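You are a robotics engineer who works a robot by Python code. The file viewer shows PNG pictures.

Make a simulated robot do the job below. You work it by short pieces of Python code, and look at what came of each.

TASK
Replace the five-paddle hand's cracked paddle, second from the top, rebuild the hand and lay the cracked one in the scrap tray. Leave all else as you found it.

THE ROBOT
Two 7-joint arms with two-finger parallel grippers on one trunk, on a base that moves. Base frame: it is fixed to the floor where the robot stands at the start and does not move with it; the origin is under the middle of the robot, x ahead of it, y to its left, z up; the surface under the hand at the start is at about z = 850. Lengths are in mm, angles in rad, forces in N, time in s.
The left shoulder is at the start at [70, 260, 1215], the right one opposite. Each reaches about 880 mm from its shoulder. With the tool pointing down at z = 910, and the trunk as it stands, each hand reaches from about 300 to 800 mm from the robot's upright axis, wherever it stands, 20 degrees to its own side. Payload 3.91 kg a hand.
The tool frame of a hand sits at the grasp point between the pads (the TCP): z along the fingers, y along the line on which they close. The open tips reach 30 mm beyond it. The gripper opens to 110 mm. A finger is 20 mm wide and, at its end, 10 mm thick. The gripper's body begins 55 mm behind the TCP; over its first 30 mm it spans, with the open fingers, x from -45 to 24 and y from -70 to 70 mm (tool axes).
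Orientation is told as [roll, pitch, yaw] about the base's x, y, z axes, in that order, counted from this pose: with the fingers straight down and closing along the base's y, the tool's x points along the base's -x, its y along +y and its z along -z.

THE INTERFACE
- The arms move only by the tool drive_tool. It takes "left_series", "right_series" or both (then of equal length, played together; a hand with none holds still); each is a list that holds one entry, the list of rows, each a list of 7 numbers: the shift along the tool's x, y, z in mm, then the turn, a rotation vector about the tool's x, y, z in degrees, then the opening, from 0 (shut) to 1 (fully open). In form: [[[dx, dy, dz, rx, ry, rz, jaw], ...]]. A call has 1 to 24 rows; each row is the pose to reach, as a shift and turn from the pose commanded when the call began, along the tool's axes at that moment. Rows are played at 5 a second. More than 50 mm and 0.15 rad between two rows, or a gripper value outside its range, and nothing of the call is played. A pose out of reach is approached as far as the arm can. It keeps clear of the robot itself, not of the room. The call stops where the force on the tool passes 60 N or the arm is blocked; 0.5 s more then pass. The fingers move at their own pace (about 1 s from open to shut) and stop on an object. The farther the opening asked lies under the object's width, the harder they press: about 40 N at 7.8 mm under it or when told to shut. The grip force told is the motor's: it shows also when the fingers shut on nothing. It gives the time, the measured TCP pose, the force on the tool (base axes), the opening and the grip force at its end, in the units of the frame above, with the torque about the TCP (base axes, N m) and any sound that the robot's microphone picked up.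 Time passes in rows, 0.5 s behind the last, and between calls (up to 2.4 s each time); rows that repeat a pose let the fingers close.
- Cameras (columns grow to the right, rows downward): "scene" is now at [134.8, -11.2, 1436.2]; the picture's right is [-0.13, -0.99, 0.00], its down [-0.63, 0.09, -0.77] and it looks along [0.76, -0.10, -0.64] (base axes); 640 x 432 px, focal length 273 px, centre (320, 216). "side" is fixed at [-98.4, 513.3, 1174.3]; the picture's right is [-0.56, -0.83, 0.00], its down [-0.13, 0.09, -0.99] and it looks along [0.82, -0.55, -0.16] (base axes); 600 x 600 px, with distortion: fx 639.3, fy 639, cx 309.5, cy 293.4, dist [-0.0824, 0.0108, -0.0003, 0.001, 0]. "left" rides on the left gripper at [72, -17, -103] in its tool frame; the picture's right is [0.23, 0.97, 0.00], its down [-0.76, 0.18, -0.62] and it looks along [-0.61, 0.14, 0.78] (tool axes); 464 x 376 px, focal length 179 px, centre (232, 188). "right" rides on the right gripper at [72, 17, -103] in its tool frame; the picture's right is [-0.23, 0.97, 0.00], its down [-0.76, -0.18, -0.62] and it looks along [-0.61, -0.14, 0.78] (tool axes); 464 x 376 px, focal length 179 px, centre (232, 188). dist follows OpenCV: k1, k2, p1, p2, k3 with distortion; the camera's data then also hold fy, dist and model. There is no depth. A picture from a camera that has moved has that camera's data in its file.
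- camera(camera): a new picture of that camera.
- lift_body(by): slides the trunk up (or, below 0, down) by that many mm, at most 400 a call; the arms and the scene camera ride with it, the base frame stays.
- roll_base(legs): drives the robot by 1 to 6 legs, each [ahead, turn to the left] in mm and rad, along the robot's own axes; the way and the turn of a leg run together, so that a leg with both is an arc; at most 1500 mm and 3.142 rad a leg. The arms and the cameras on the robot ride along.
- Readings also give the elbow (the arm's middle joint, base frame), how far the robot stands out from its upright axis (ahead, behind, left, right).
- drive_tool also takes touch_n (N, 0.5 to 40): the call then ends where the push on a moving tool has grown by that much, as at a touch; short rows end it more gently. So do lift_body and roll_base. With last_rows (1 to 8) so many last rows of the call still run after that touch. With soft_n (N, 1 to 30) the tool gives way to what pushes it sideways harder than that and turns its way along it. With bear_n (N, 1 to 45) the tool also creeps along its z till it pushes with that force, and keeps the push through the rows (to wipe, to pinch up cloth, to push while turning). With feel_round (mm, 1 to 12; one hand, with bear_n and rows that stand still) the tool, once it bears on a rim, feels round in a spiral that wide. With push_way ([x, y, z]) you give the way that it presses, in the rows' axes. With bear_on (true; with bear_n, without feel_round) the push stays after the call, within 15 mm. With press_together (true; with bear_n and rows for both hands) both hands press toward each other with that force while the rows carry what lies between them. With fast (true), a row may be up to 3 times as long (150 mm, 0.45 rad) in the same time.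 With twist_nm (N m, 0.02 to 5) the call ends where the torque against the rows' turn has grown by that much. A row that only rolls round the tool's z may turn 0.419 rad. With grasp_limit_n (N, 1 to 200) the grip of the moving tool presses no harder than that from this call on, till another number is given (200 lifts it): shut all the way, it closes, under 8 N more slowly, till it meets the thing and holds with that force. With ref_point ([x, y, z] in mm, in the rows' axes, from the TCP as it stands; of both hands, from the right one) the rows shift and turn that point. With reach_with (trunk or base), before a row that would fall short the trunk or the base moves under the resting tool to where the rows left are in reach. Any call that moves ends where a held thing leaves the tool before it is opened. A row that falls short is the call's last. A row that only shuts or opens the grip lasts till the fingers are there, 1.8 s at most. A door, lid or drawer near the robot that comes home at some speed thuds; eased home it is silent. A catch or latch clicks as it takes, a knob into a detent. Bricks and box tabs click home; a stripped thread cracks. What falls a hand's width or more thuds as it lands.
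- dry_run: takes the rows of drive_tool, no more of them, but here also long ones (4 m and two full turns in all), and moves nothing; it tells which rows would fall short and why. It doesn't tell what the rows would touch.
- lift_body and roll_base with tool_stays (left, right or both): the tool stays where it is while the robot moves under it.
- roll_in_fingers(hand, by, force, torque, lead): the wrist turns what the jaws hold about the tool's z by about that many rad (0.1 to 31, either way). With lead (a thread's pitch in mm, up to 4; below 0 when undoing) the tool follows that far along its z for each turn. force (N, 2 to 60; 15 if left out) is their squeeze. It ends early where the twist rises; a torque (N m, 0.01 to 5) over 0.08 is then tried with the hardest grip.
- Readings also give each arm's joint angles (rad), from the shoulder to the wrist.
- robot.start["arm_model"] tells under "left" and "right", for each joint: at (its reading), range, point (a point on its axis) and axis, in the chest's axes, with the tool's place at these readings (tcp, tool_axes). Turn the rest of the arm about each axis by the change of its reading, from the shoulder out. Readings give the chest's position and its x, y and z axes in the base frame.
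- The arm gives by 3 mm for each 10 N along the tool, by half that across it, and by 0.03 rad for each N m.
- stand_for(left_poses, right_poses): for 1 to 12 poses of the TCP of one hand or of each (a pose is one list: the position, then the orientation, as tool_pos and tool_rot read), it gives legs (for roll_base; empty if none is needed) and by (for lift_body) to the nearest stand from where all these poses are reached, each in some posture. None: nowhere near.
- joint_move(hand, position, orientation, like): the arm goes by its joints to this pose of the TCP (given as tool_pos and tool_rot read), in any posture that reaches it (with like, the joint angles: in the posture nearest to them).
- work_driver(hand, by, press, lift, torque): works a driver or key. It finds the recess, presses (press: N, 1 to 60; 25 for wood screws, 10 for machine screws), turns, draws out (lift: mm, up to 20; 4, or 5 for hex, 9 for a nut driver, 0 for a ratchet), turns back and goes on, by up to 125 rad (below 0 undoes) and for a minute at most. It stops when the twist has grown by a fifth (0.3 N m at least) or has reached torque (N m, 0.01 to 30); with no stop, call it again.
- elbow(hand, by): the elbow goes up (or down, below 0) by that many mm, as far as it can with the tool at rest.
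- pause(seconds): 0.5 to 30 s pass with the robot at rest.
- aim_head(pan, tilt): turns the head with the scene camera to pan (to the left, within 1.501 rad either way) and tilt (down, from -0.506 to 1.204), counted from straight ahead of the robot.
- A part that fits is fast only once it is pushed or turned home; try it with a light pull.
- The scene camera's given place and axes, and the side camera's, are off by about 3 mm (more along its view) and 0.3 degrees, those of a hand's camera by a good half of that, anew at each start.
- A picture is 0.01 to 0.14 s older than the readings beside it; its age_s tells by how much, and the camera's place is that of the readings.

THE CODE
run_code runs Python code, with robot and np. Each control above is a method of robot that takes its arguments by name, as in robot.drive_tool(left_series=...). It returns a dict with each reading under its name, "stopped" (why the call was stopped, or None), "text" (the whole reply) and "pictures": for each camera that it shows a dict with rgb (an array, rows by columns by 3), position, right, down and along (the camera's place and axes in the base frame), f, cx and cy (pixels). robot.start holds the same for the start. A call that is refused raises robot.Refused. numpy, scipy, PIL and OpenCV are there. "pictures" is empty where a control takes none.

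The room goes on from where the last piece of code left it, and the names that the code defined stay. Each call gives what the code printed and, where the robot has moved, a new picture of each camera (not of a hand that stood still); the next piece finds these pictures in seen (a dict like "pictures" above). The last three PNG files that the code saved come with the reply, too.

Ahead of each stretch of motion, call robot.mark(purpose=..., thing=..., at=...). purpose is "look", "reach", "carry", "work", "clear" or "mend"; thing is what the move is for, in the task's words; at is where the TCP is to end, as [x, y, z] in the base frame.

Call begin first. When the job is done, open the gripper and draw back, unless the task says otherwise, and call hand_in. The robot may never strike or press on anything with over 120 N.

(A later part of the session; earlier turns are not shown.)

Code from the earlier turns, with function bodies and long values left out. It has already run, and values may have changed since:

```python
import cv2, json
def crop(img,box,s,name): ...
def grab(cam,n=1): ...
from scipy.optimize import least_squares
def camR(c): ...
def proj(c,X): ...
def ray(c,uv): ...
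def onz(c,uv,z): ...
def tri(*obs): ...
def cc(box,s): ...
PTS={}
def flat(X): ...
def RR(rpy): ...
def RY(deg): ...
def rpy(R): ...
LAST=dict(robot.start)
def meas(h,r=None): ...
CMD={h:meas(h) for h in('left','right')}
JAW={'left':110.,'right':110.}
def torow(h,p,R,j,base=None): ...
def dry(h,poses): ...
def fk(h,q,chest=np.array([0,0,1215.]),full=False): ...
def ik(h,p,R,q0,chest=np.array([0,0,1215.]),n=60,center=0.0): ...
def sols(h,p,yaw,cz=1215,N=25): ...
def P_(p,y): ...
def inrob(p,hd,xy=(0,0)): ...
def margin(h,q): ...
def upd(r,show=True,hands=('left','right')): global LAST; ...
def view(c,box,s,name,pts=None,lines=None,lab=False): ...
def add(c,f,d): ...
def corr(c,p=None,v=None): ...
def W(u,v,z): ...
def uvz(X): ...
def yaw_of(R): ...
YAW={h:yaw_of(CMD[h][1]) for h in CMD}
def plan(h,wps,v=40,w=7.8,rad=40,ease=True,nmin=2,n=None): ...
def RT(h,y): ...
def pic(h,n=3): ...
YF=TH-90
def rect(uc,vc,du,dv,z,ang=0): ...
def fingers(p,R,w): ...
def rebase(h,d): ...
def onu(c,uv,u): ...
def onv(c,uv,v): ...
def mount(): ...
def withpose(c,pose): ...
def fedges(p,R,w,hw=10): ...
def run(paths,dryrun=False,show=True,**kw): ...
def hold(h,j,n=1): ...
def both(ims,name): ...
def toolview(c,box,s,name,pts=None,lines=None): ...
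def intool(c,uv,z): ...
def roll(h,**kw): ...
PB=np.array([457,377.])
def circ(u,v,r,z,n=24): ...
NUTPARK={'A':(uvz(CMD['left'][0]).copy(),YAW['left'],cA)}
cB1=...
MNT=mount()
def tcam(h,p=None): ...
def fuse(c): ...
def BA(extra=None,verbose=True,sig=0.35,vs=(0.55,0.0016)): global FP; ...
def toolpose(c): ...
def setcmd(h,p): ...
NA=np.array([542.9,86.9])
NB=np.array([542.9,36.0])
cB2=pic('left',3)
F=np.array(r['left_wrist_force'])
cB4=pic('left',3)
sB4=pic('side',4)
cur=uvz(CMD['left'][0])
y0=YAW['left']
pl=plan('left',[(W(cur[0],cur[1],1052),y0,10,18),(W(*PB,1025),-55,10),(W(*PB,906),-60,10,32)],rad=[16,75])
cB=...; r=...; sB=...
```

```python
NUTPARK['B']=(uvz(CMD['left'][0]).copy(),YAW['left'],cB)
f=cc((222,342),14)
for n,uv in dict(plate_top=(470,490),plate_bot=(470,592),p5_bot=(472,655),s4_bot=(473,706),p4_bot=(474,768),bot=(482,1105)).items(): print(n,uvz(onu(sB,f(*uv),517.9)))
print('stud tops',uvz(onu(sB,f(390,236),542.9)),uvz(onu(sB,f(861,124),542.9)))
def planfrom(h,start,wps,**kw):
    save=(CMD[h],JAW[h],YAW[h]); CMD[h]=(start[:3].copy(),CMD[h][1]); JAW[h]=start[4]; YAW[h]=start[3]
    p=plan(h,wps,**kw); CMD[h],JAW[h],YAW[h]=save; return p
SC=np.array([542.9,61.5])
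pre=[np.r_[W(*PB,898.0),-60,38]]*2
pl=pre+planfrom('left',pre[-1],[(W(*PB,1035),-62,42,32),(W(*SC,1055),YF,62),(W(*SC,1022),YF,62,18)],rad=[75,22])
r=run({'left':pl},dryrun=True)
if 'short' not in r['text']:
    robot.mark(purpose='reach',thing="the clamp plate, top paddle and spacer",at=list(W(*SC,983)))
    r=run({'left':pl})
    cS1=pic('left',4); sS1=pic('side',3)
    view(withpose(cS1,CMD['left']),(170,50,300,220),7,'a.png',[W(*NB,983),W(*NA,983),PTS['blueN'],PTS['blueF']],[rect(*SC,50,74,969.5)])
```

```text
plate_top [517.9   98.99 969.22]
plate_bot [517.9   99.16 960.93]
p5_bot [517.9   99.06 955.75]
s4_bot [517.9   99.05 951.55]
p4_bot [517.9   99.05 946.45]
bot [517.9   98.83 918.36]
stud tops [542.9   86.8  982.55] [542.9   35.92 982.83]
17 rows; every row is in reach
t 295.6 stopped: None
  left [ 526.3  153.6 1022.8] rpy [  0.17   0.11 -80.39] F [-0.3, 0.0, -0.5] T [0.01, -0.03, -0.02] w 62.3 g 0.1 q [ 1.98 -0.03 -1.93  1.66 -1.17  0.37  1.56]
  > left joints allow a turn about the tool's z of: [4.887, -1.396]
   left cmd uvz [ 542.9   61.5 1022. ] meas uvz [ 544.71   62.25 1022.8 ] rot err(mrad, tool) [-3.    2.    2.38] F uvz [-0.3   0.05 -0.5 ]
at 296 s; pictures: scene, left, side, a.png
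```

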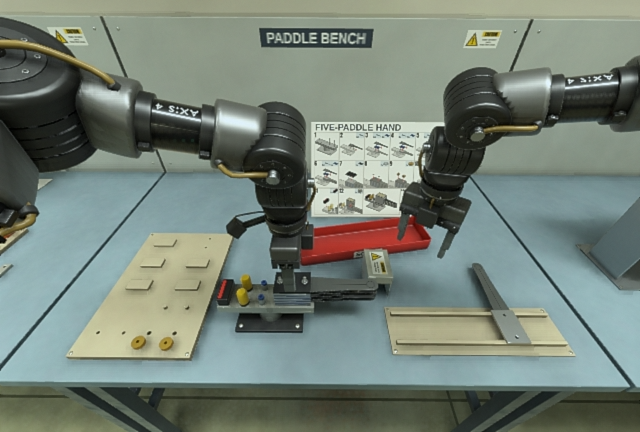

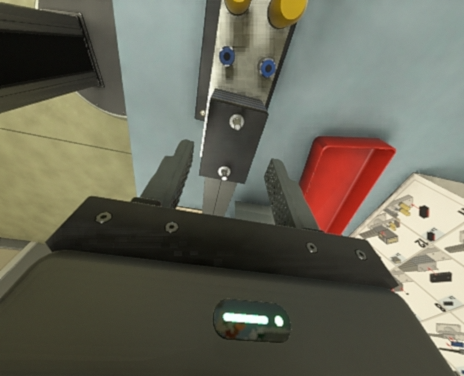

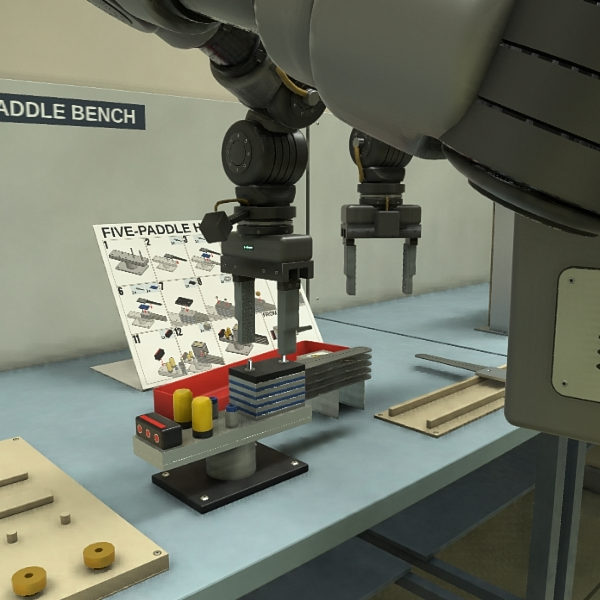

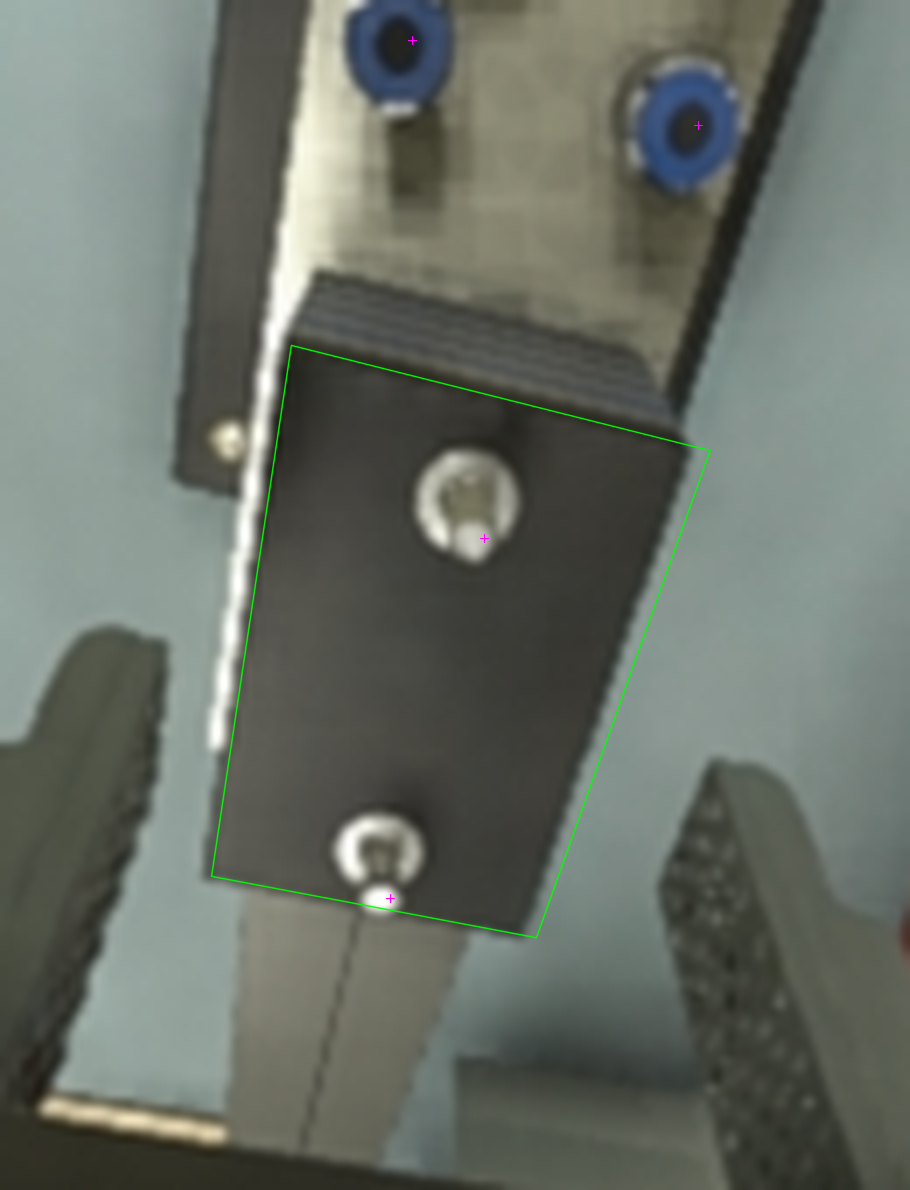

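```python
f=cc((170,50),7)
add(cS1,f,dict(studA=(472,541),studB=(380,899),blueN=(399,44),blueF=(687,130),scrNR=(229,441),washA=(468,500),washB=(379,851)))
add(sB,cc((222,342),14),dict(studA=(390,238),studB=(861,126),washA=(390,379),washB=(862,266)))
add(cB1,cc((140,70),7),dict(studA=(222,516),washA=(248,479)))
add(cB,cc((0,0),1),dict())
BA(flat,verbose=['studA','studB','washA','washB','nutA','nutB','blueN','blueF'])
p,R=toolpose(cS1); print(uvz(p),np.degrees(rpy(R)))
for k in('studA','studB','washA','washB'): print(k,R.T@(PTS[k]-p))
tc=tcam('left')
zt=(R.T@(W(543,61,969.3)-p))[2]
print([onz(tc,f(*uv),zt) for uv in[(287,343),(689,448),(525,936),(205,879)]])
```

```text
blueN [524.96 127.62 941.06] maxres 0.71
blueF [560.66 127.41 941.05] maxres 0.64
nutA [542.94  87.04 983.16] maxres 0.17
nutB [542.76  36.05 983.1 ] maxres 0.66
studA [542.89  87.03 982.55] maxres 0.24
studB [542.57  36.32 982.75] maxres 0.05
washA [542.56  87.31 970.54] maxres 0.26
washB [542.17  36.37 970.7 ] maxres 0.15
scene [ 0.15  3.89 -0.15  5.38 -3.83  4.4 ]
side [ 0.11  0.54 -0.75  1.95  1.77  0.51]
left [ 0.11 -0.77  0.63 -4.83 -0.91 -0.07]
right [-1.51 -1.02  0.05 -0.35  0.02  1.65]
finger [ 9.43  0.73 29.63] [[0.0, -0.0], [0.1, 0.5], [-0.0, -0.2], [-0.1, -0.4], [-0.1, -0.1], [0.0, 0.2], [-0.1, 0.1], [0.2, -0.4], [0.1, -0.1], [-0.0, -0.2]]
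[ 543.94   62.18 1021.81] [  0.16   0.1  -80.41]
studA [24.78 -1.24 39.31]
studB [-25.94  -1.41  39.02]
washA [25.04 -1.6  51.31]
washB [-25.91  -1.84  51.07]
[array([ 37.09, -25.52,  52.51]), array([36.68, 22.44, 52.51]), array([-37.06,  23.18,  52.51]), array([-37.69, -25.88,  52.51])]
at 296 s; pictures: none, as the robot has not moved
```

```python
CMD['left']=(p.copy(),RY(-80.38)); YAW['left']=-80.38
SC=np.array([542.55,61.75])
r=run({'left':plan('left',[(W(*SC,983.0),YF,56)],v=14)})
cS2=pic('left',4); sS2=pic('side',6)
view(sS2,(250,350,314,420),17,'a.png')
toolview(cS2,(160,80,320,225),8,'b.png',[[25.4,0,0.4],[-25.4,0,0.4]],[[[37,24,13.7],[37,-24,13.7],[-37,-24,13.7],[-37,24,13.7],[37,24,13.7]]])
```

```text
t 297.0 stopped: None
  left [525.6 153.2 983.2] rpy [  0.34  -0.52 -80.33] F [0.6, -1.1, 0.2] T [0.0, -0.02, 0.02] w 56.2 g 0.1 q [ 1.91 -0.04 -1.95  1.67 -1.14  0.29  1.56]
  > left joints allow a turn about the tool's z of: [4.887, -1.396]
   left cmd uvz [542.55  61.75 983.  ] meas uvz [543.95  61.98 983.2 ] rot err(mrad, tool) [-5.99 -9.    1.35] F uvz [ 0.41 -1.19  0.2 ]
at 297 s; pictures: scene, left, side, a.png, b.png
```

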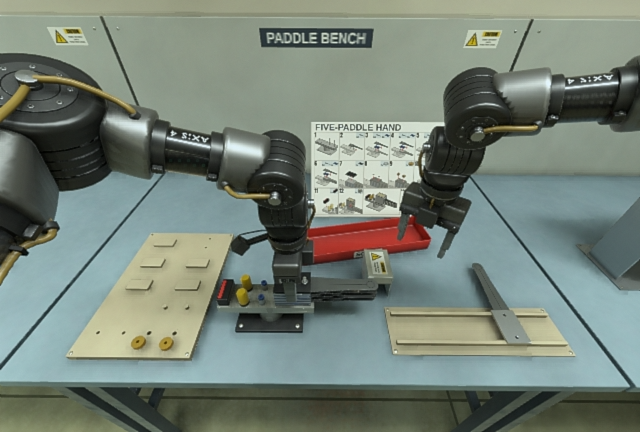

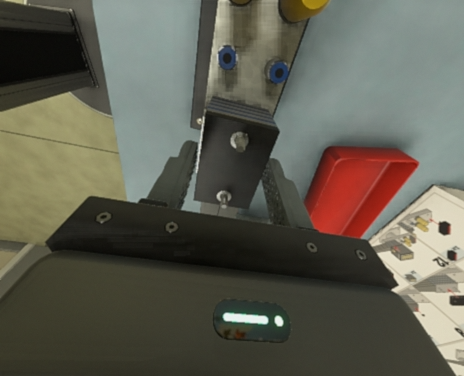

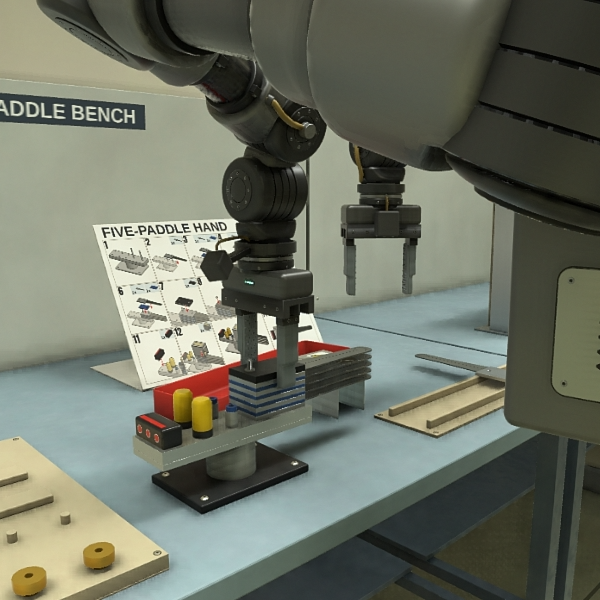

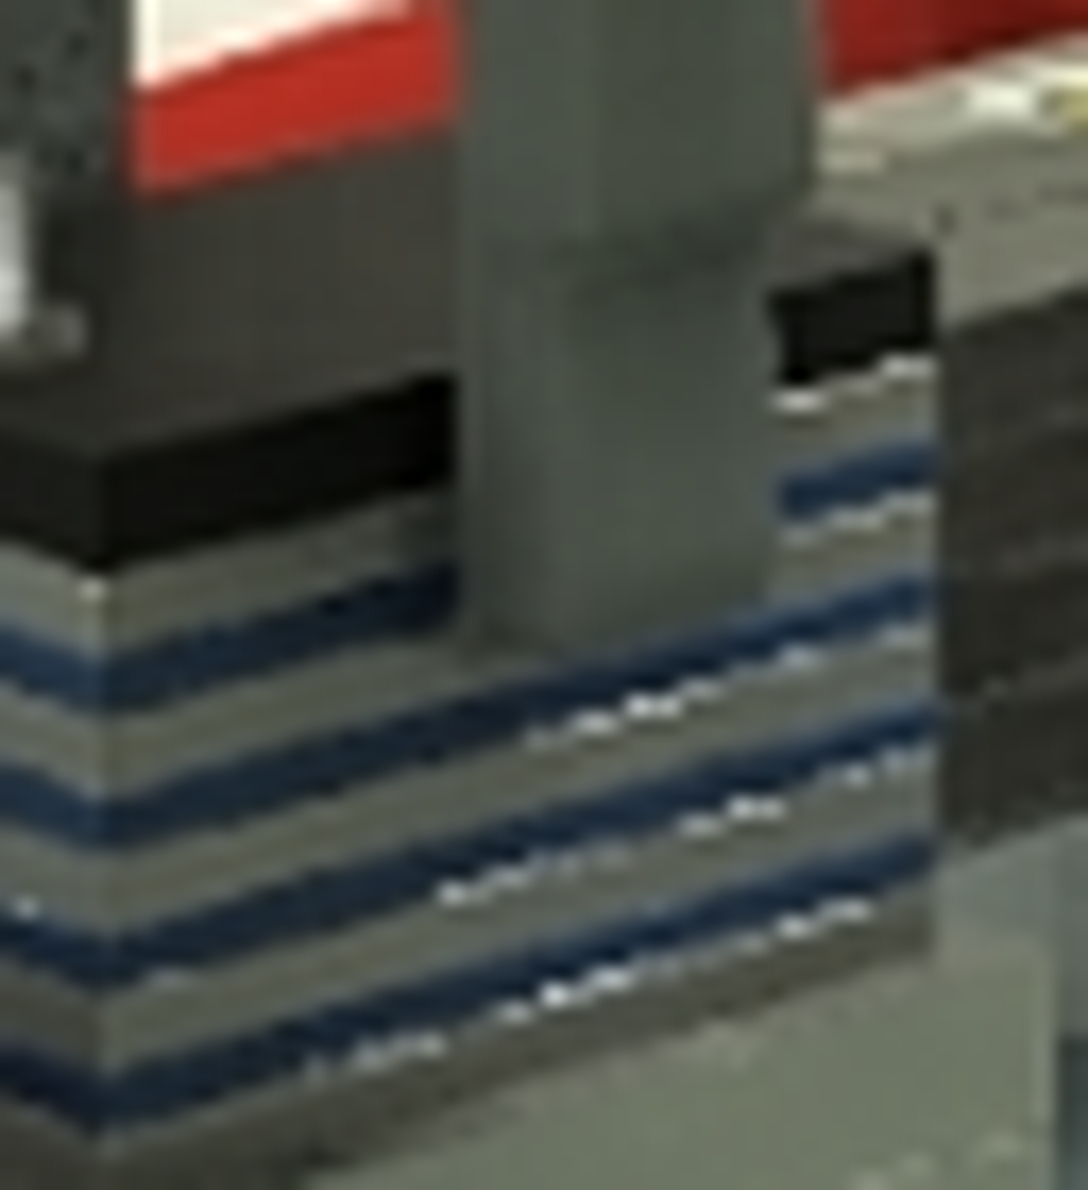

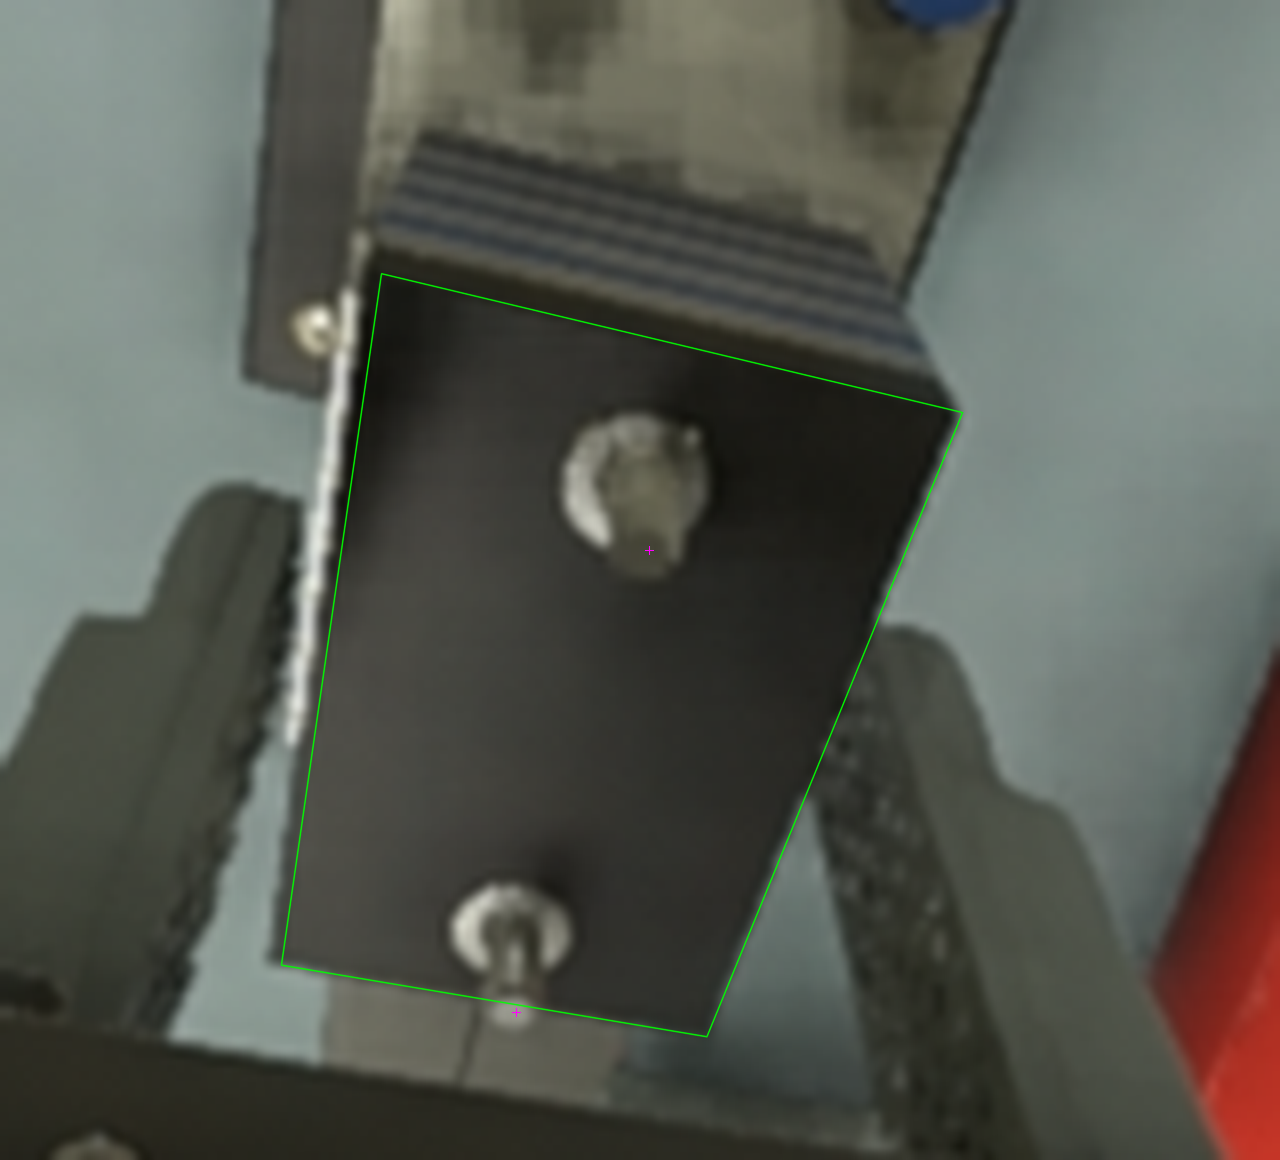

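```python
def pnp(c,obs,prior=None,ps=(1.5,0.006),sig=0.3):
    """tool pose from points [(X,uv)], with a loose prior"""
    h=c['name']; p0,Rp=prior or c['meas']; t=tcam(h)
    X=np.array([o[0] for o in obs],float); uv=np.array([o[1] for o in obs],float)
    def res(x):
        R=Rp@cv2.Rodrigues(x[3:]*1e-3)[0]; return np.r_[((proj(t,(X-(p0+x[:3]))@R)-uv)/sig).ravel(),x[:3]/ps[0],x[3:]*1e-3/ps[1]]
    s=least_squares(res,np.zeros(6)); R=Rp@cv2.Rodrigues(s.x[3:]*1e-3)[0]
    print(' pnp',uvz(p0+s.x[:3]),'rpy',np.degrees(rpy(R)),'res',(s.fun[:-6]*sig).round(1)); return p0+s.x[:3],R
view(cS2,(190,40,310,135),12,'a.png')
f=cc((250,350),17)
print('inner corner',uvz(onu(sS2,f(465,632),514.0)))
print('silhouette',[uvz(onu(sS2,f(650,628),u)) for u in(504.5,506,507.5)])
print('stripes at the face',[uvz(onu(sS2,f(*uv),518.5)) for uv in[(440,378),(440,490),(440,565),(440,627),(440,693),(800,532),(800,604)]])
print('camera reading tilt',np.degrees(rpy(camR(cS2).T@MNT['left'][1])))
pf,Rf=fk('left',LAST['left_joint angles'],np.zeros(3)); A=np.array(LAST['chest axes']).T
print('fk',uvz(A@pf+LAST['chest position']),np.degrees(rpy(A@Rf)))
```

```text
inner corner [514.    71.02 952.33]
silhouette [array([504.5 ,  63.07, 953.07]), array([506.  ,  61.73, 952.42]), array([507.5 ,  60.39, 951.78])]
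stripes at the face [array([518.5 ,  69.11, 968.45]), array([518.5 ,  69.21, 960.74]), array([518.5 ,  69.28, 955.56]), array([518.5 ,  69.34, 951.26]), array([518.5 ,  69.4 , 946.68]), array([518.5 ,  36.7 , 950.89]), array([518.5 ,  36.73, 945.74])]
camera reading tilt [  0.26  -0.34 -80.32]
fk [542.72  60.76 984.94] [  0.27  -0.34 -80.37]
at 297 s; pictures: a.png
```

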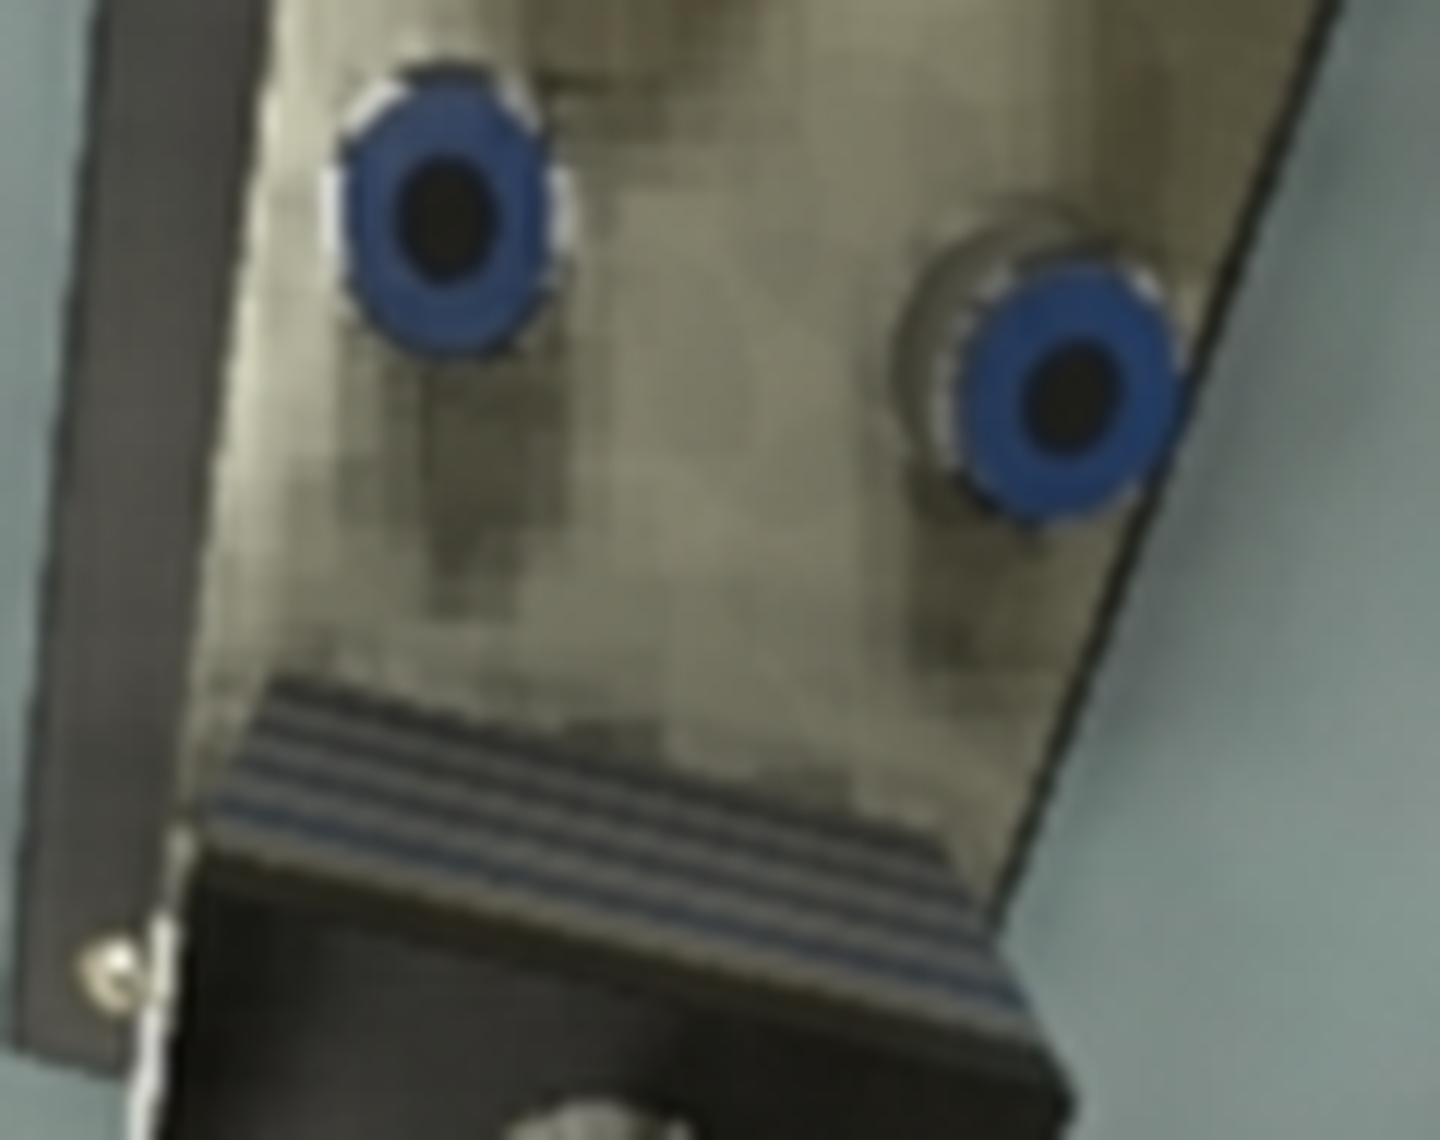

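```python
r=run({'left':[np.r_[W(SC[0]-0.3,SC[1],983.0),YF,36]]*3},grasp_limit_n=45)
print(r['left_mean force'] if 'left_mean force' in r else '')
cS3=pic('left',6); sS3=pic('side',6)
view(sS3,(250,350,314,420),17,'a.png')
toolview(cS3,(160,80,320,225),8,'b.png',[[25.4,0,0.4],[-25.4,0,0.4]],[[[37,24,13.7],[37,-24,13.7],[-37,-24,13.7],[-37,24,13.7],[37,24,13.7]]])
```

```text
t 297.9 stopped: None
  left [525.3 152.7 983.4] rpy [  0.29  -0.11 -80.27] F [1.8, 0.2, 1.6] T [-0.09, -0.03, -0.03] w 49.5 g 39.8 q [ 1.91 -0.04 -1.96  1.67 -1.15  0.29  1.57]
  > left joints allow a turn about the tool's z of: [4.887, -1.396]
   left cmd uvz [542.25  61.75 983.  ] meas uvz [543.57  61.54 983.4 ] rot err(mrad, tool) [-5.   -2.    0.37] F uvz [ 1.81 -0.11  1.6 ]
[1.4, 0.35, 0.95]
at 298 s; pictures: scene, left, side, a.png, b.png
```

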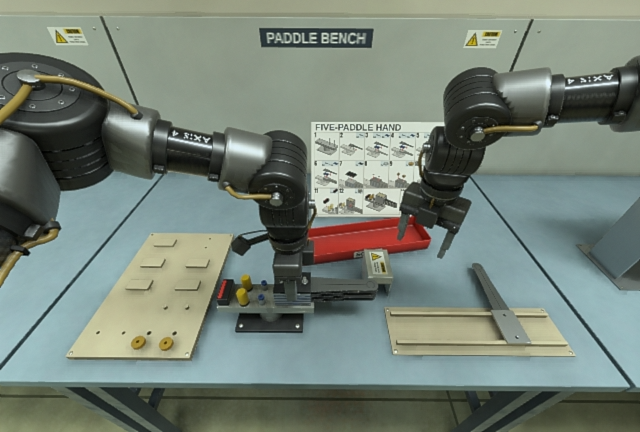

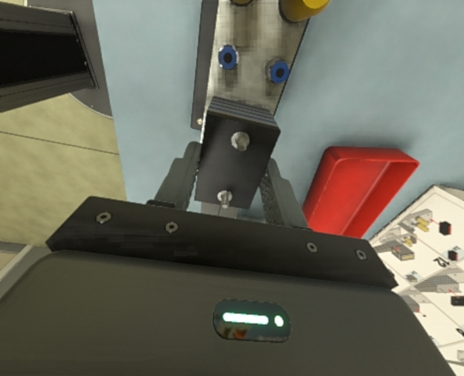

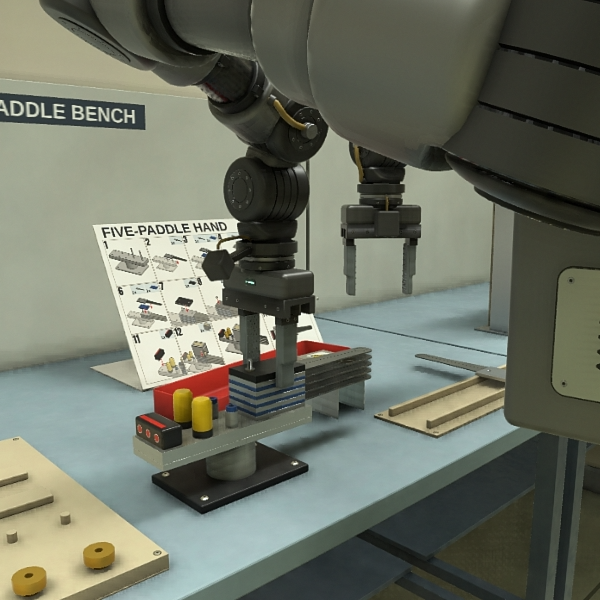

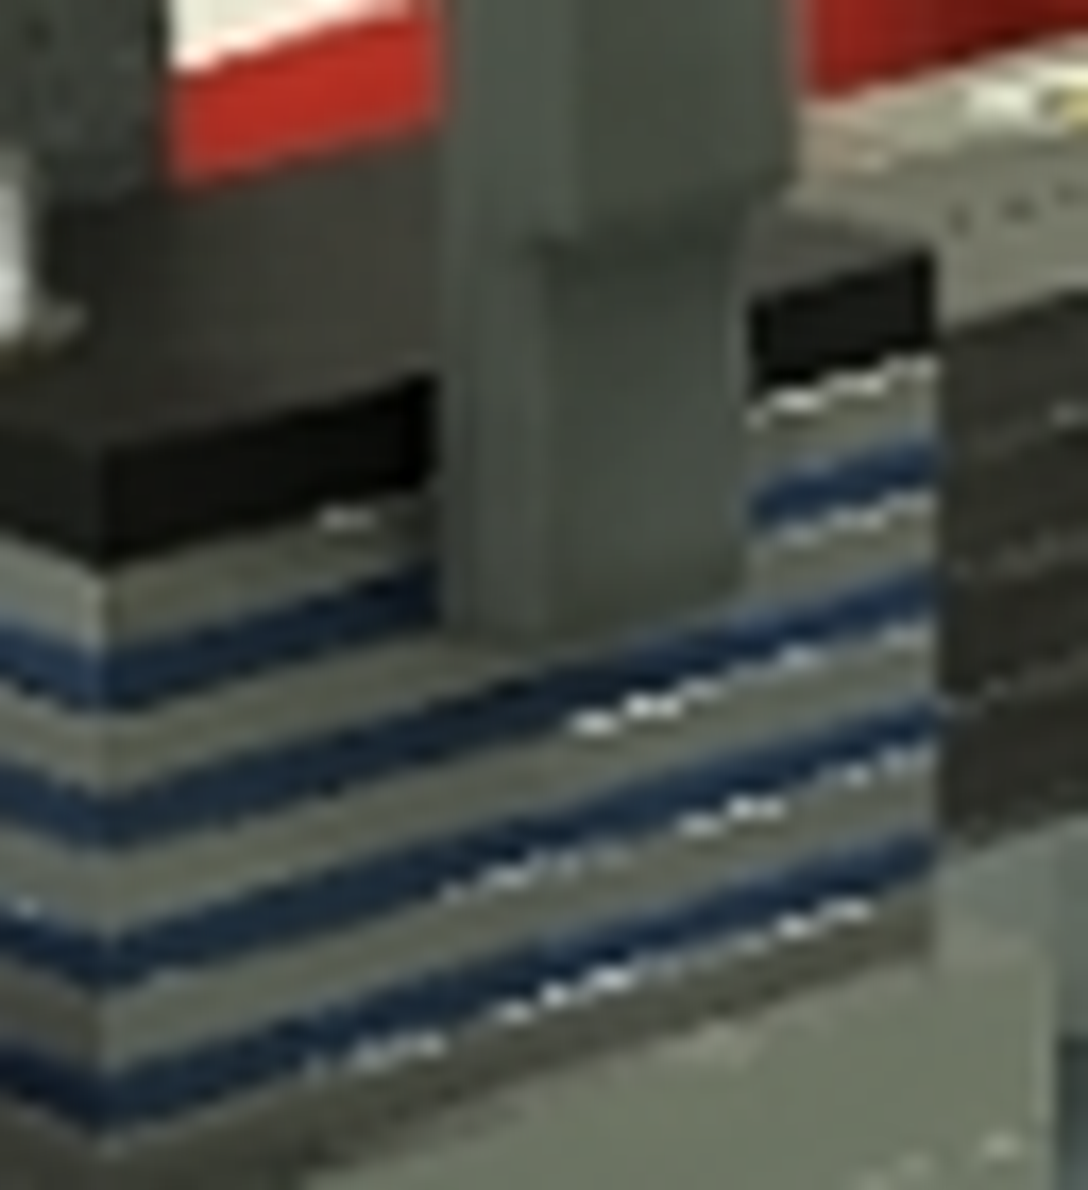

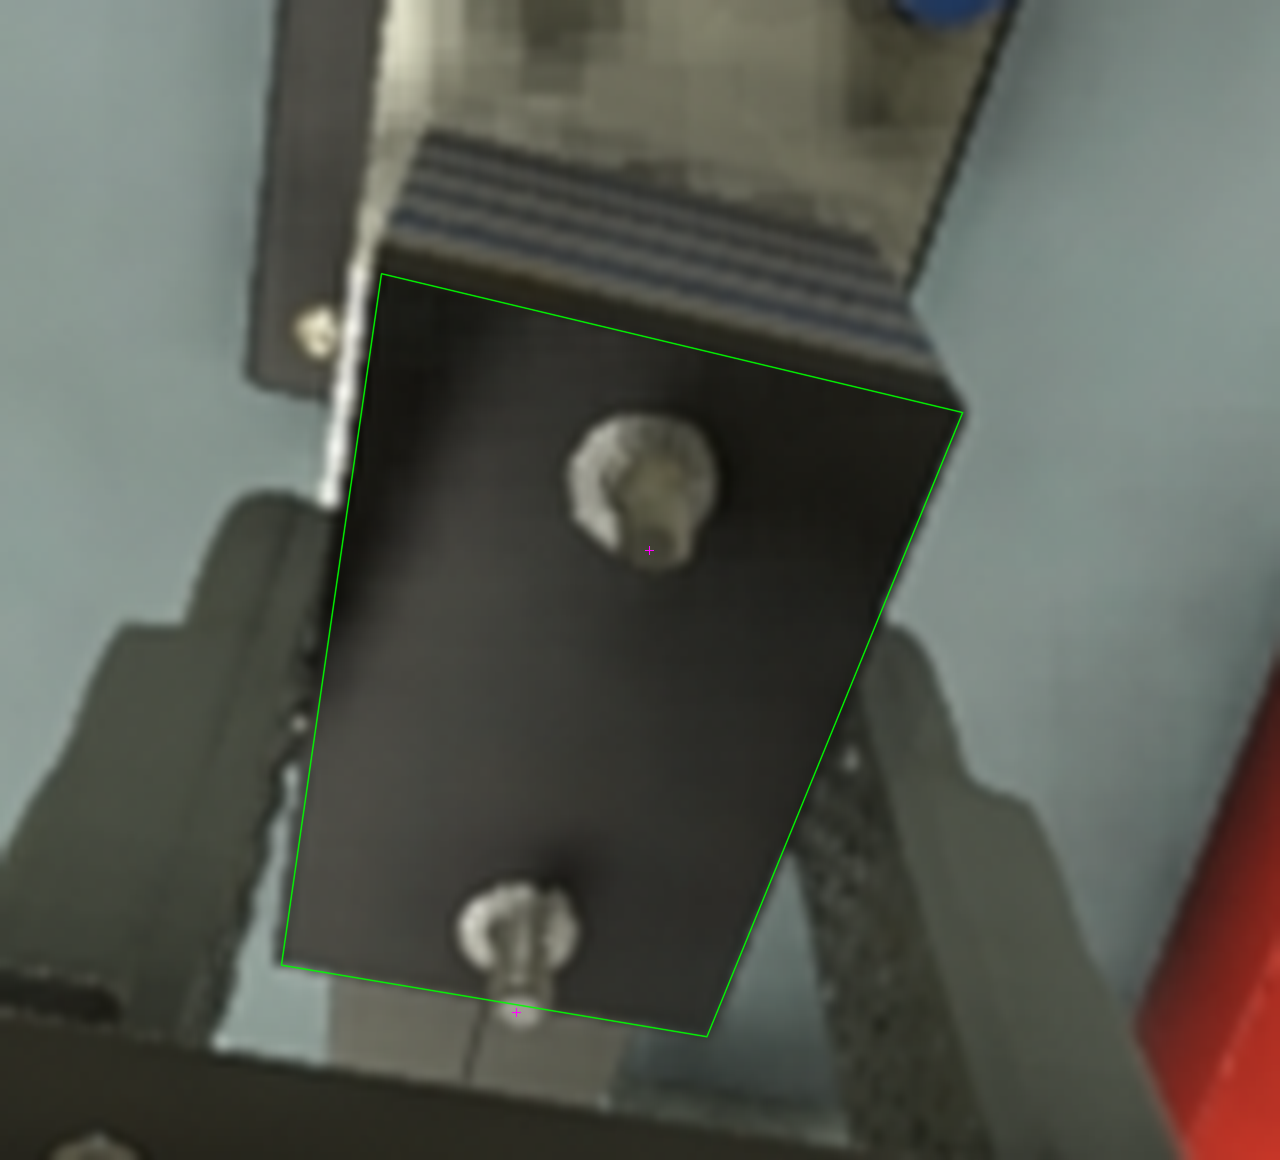

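```python
robot.mark(purpose='carry',thing="the clamp plate, top paddle and spacer",at=list(W(543,330,1050)))
PK=np.array([SC[0]-0.15,SC[1]])
r=run({'left':plan('left',[(W(*PK,1020.5),YF,36)],v=4)},touch_n=12)
cS4=pic('left',6); sS4=pic('side',6)
view(sS4,(220,305,380,420),9,'a.png')
both([toolview(c,(185,100,290,215),7,None) for c in(cS3,cS4)],'b.png')
```

```text
t 300.5 stopped: None
  left [ 523.1  153.2 1020.2] rpy [  0.17   0.23 -80.39] F [0.6, -0.7, -2.7] T [0.06, -0.01, 0.02] w 49.5 g 39.2 q [ 1.98 -0.03 -1.92  1.67 -1.17  0.37  1.56]
  > left joints allow a turn about the tool's z of: [4.887, -1.396]
   left cmd uvz [ 542.4    61.75 1020.5 ] meas uvz [ 541.49   62.4  1020.2 ] rot err(mrad, tool) [-3.    4.    2.38] F uvz [ 0.47 -0.79 -2.7 ]
at 301 s; pictures: scene, left, side, a.png, b.png
```

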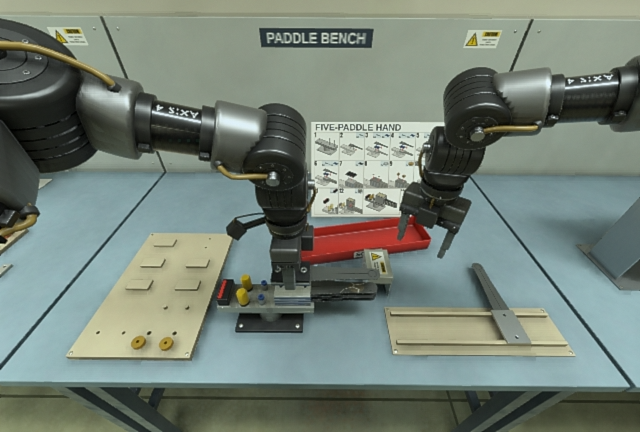

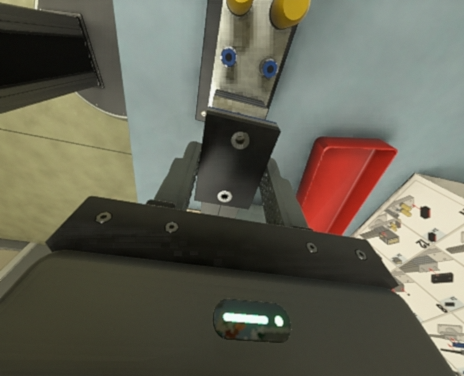

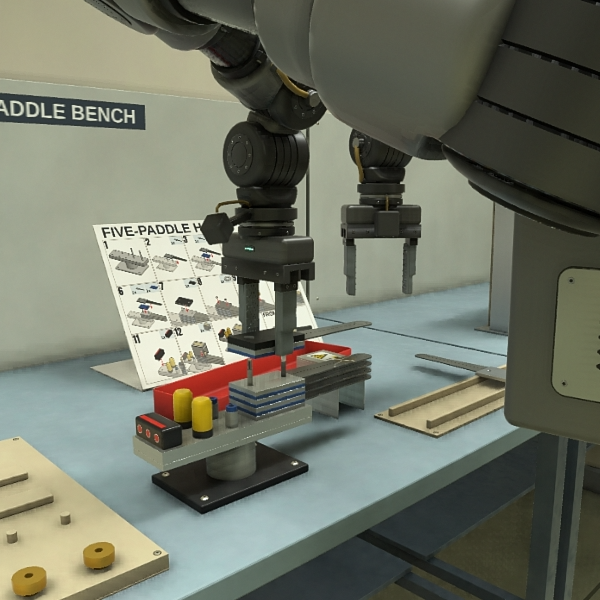

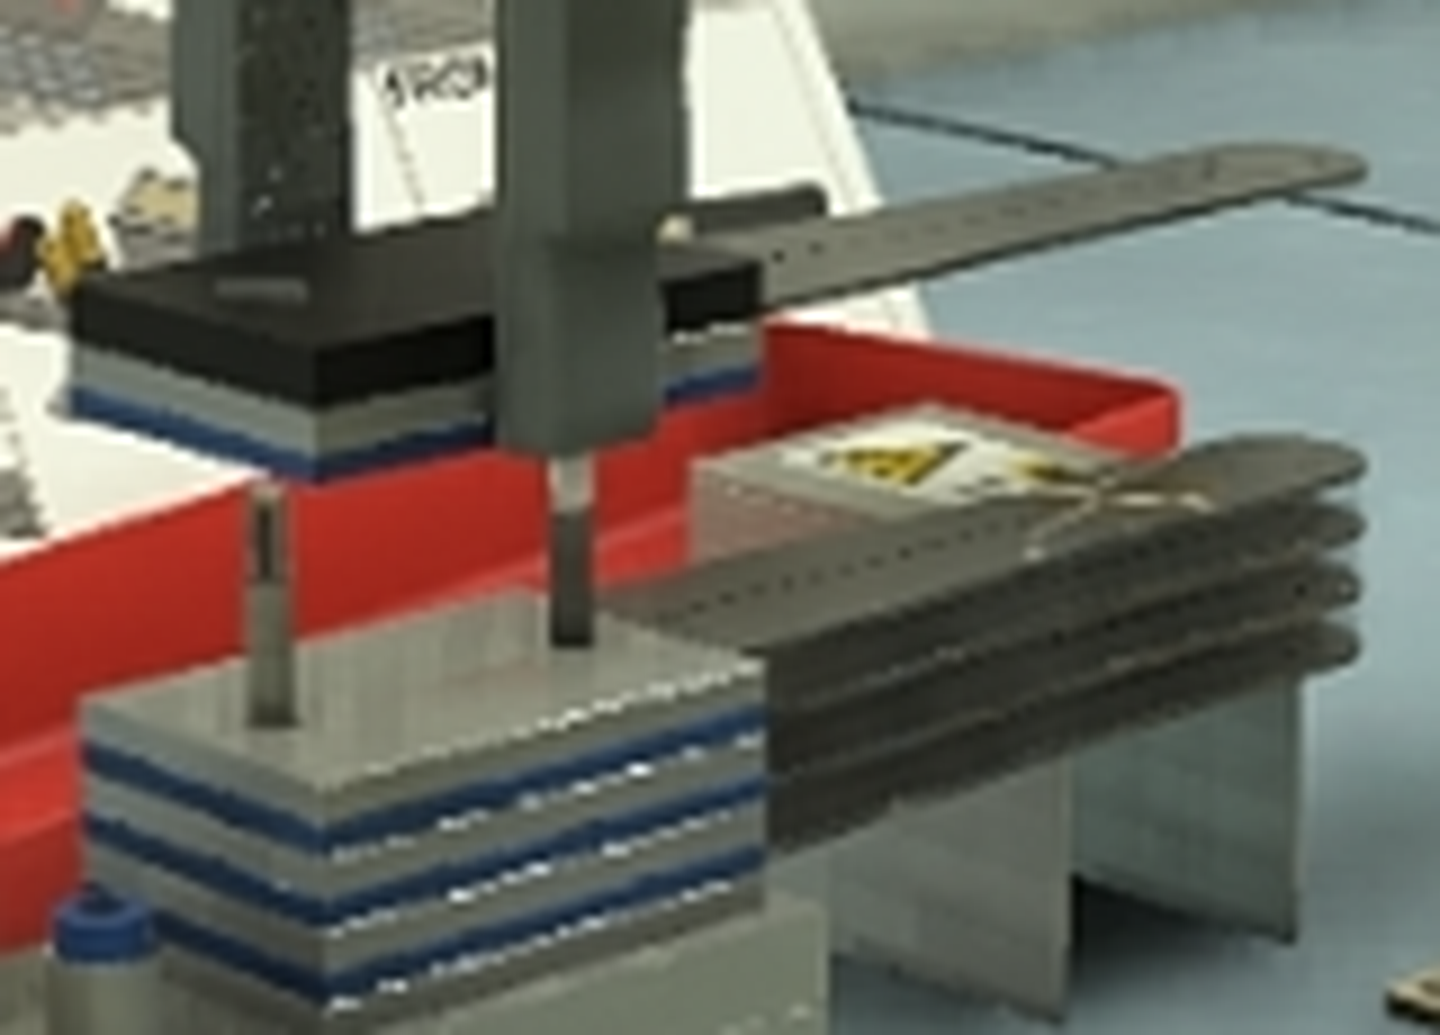

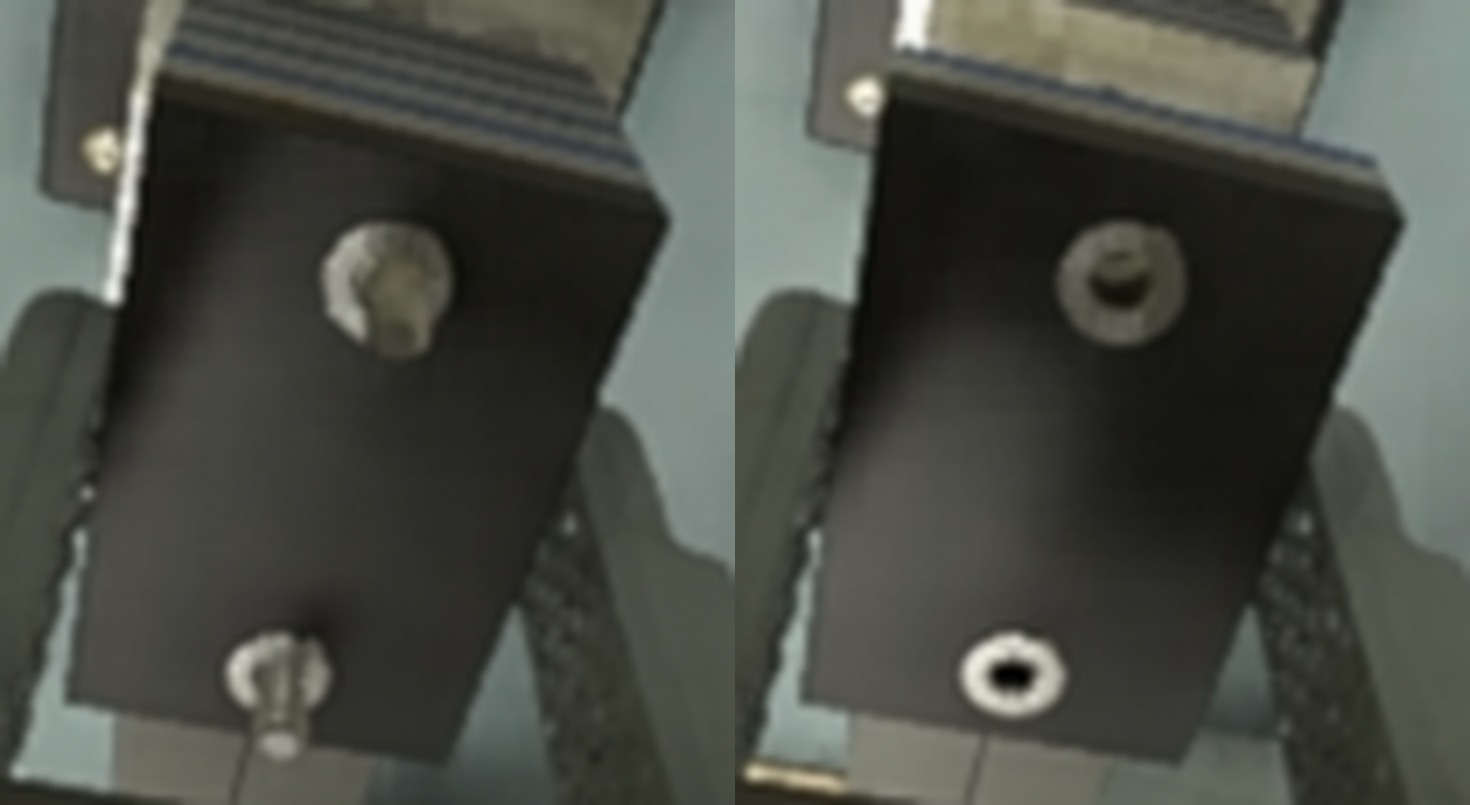

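```python
PACKREF=dict(seat=(W(SC[0]-0.3,SC[1],983.0)),hover=CMD['left'],cs=cS3,ch=cS4,ss=sS3,sh=sS4)
pl=plan('left',[(W(PK[0],PK[1]+12,1036),YF,36,10),(W(543,335,1036),YF,36,28)],rad=12)
pr=plan('right',[(W(SC[0],SC[1],1045),YF-180,64),(W(SC[0],SC[1],1020),YF-180,64,16)],rad=22,v=36)
r=run({'left':pl},dryrun=True)
if 'short' not in r['text']:
    r=run({'left':pl})
    cS5=pic('left',4)
    r=run({'right':pr},dryrun=True)
    if 'short' not in r['text']:
        robot.mark(purpose='reach',thing="the cracked paddle",at=list(W(*SC,977)))
        r=run({'right':pr})
        cC1=pic('right',5); sC1=pic('side',4)
        both([toolview(c,(185,100,290,215),7,None) for c in(cS4,cS5)],'b.png')
        view(withpose(cC1,CMD['right']),(160,30,310,225),6.5,'a.png',[PTS[k] for k in('studA','studB','blueN','blueF')],[rect(*SC,50,74,951.3)])
```

```text
13 rows; every row is in reach
t 303.6 stopped: None
  left [ 475.3  422.  1037.6] rpy [  0.17  -0.17 -80.27] F [-0.2, -0.3, -2.3] T [0.03, 0.04, 0.0] w 49.5 g 39.8 q [ 2.08  0.58 -2.12  1.86 -1.2   0.34  1.08]
  > left joints allow a turn about the tool's z of: [4.189, -1.92]
   left cmd uvz [ 543.  335. 1036.] meas uvz [ 539.9   335.41 1037.6 ] rot err(mrad, tool) [-3.   -3.    0.37] F uvz [-0.25 -0.26 -2.3 ]
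11 rows; every row is in reach
t 306.7 stopped: None
  right [ 523.8  152.3 1020.2] rpy [ 0.17 -0.11 99.87] F [1.1, -0.4, 0.4] T [-0.03, -0.02, 0.01] w 64.6 g 0.1 q [ 1.96 -0.   -1.91  1.69 -1.19  0.36  1.83]
  > right joints allow a turn about the tool's z of: [1.222, -5.061]
   right cmd uvz [ 542.55   61.75 1020.  ] meas uvz [ 542.03   61.39 1020.2 ] rot err(mrad, tool) [-3.   -2.   -2.04] F uvz [ 1.02 -0.58  0.4 ]
at 307 s; pictures: scene, right, left, side, b.png, a.png
```

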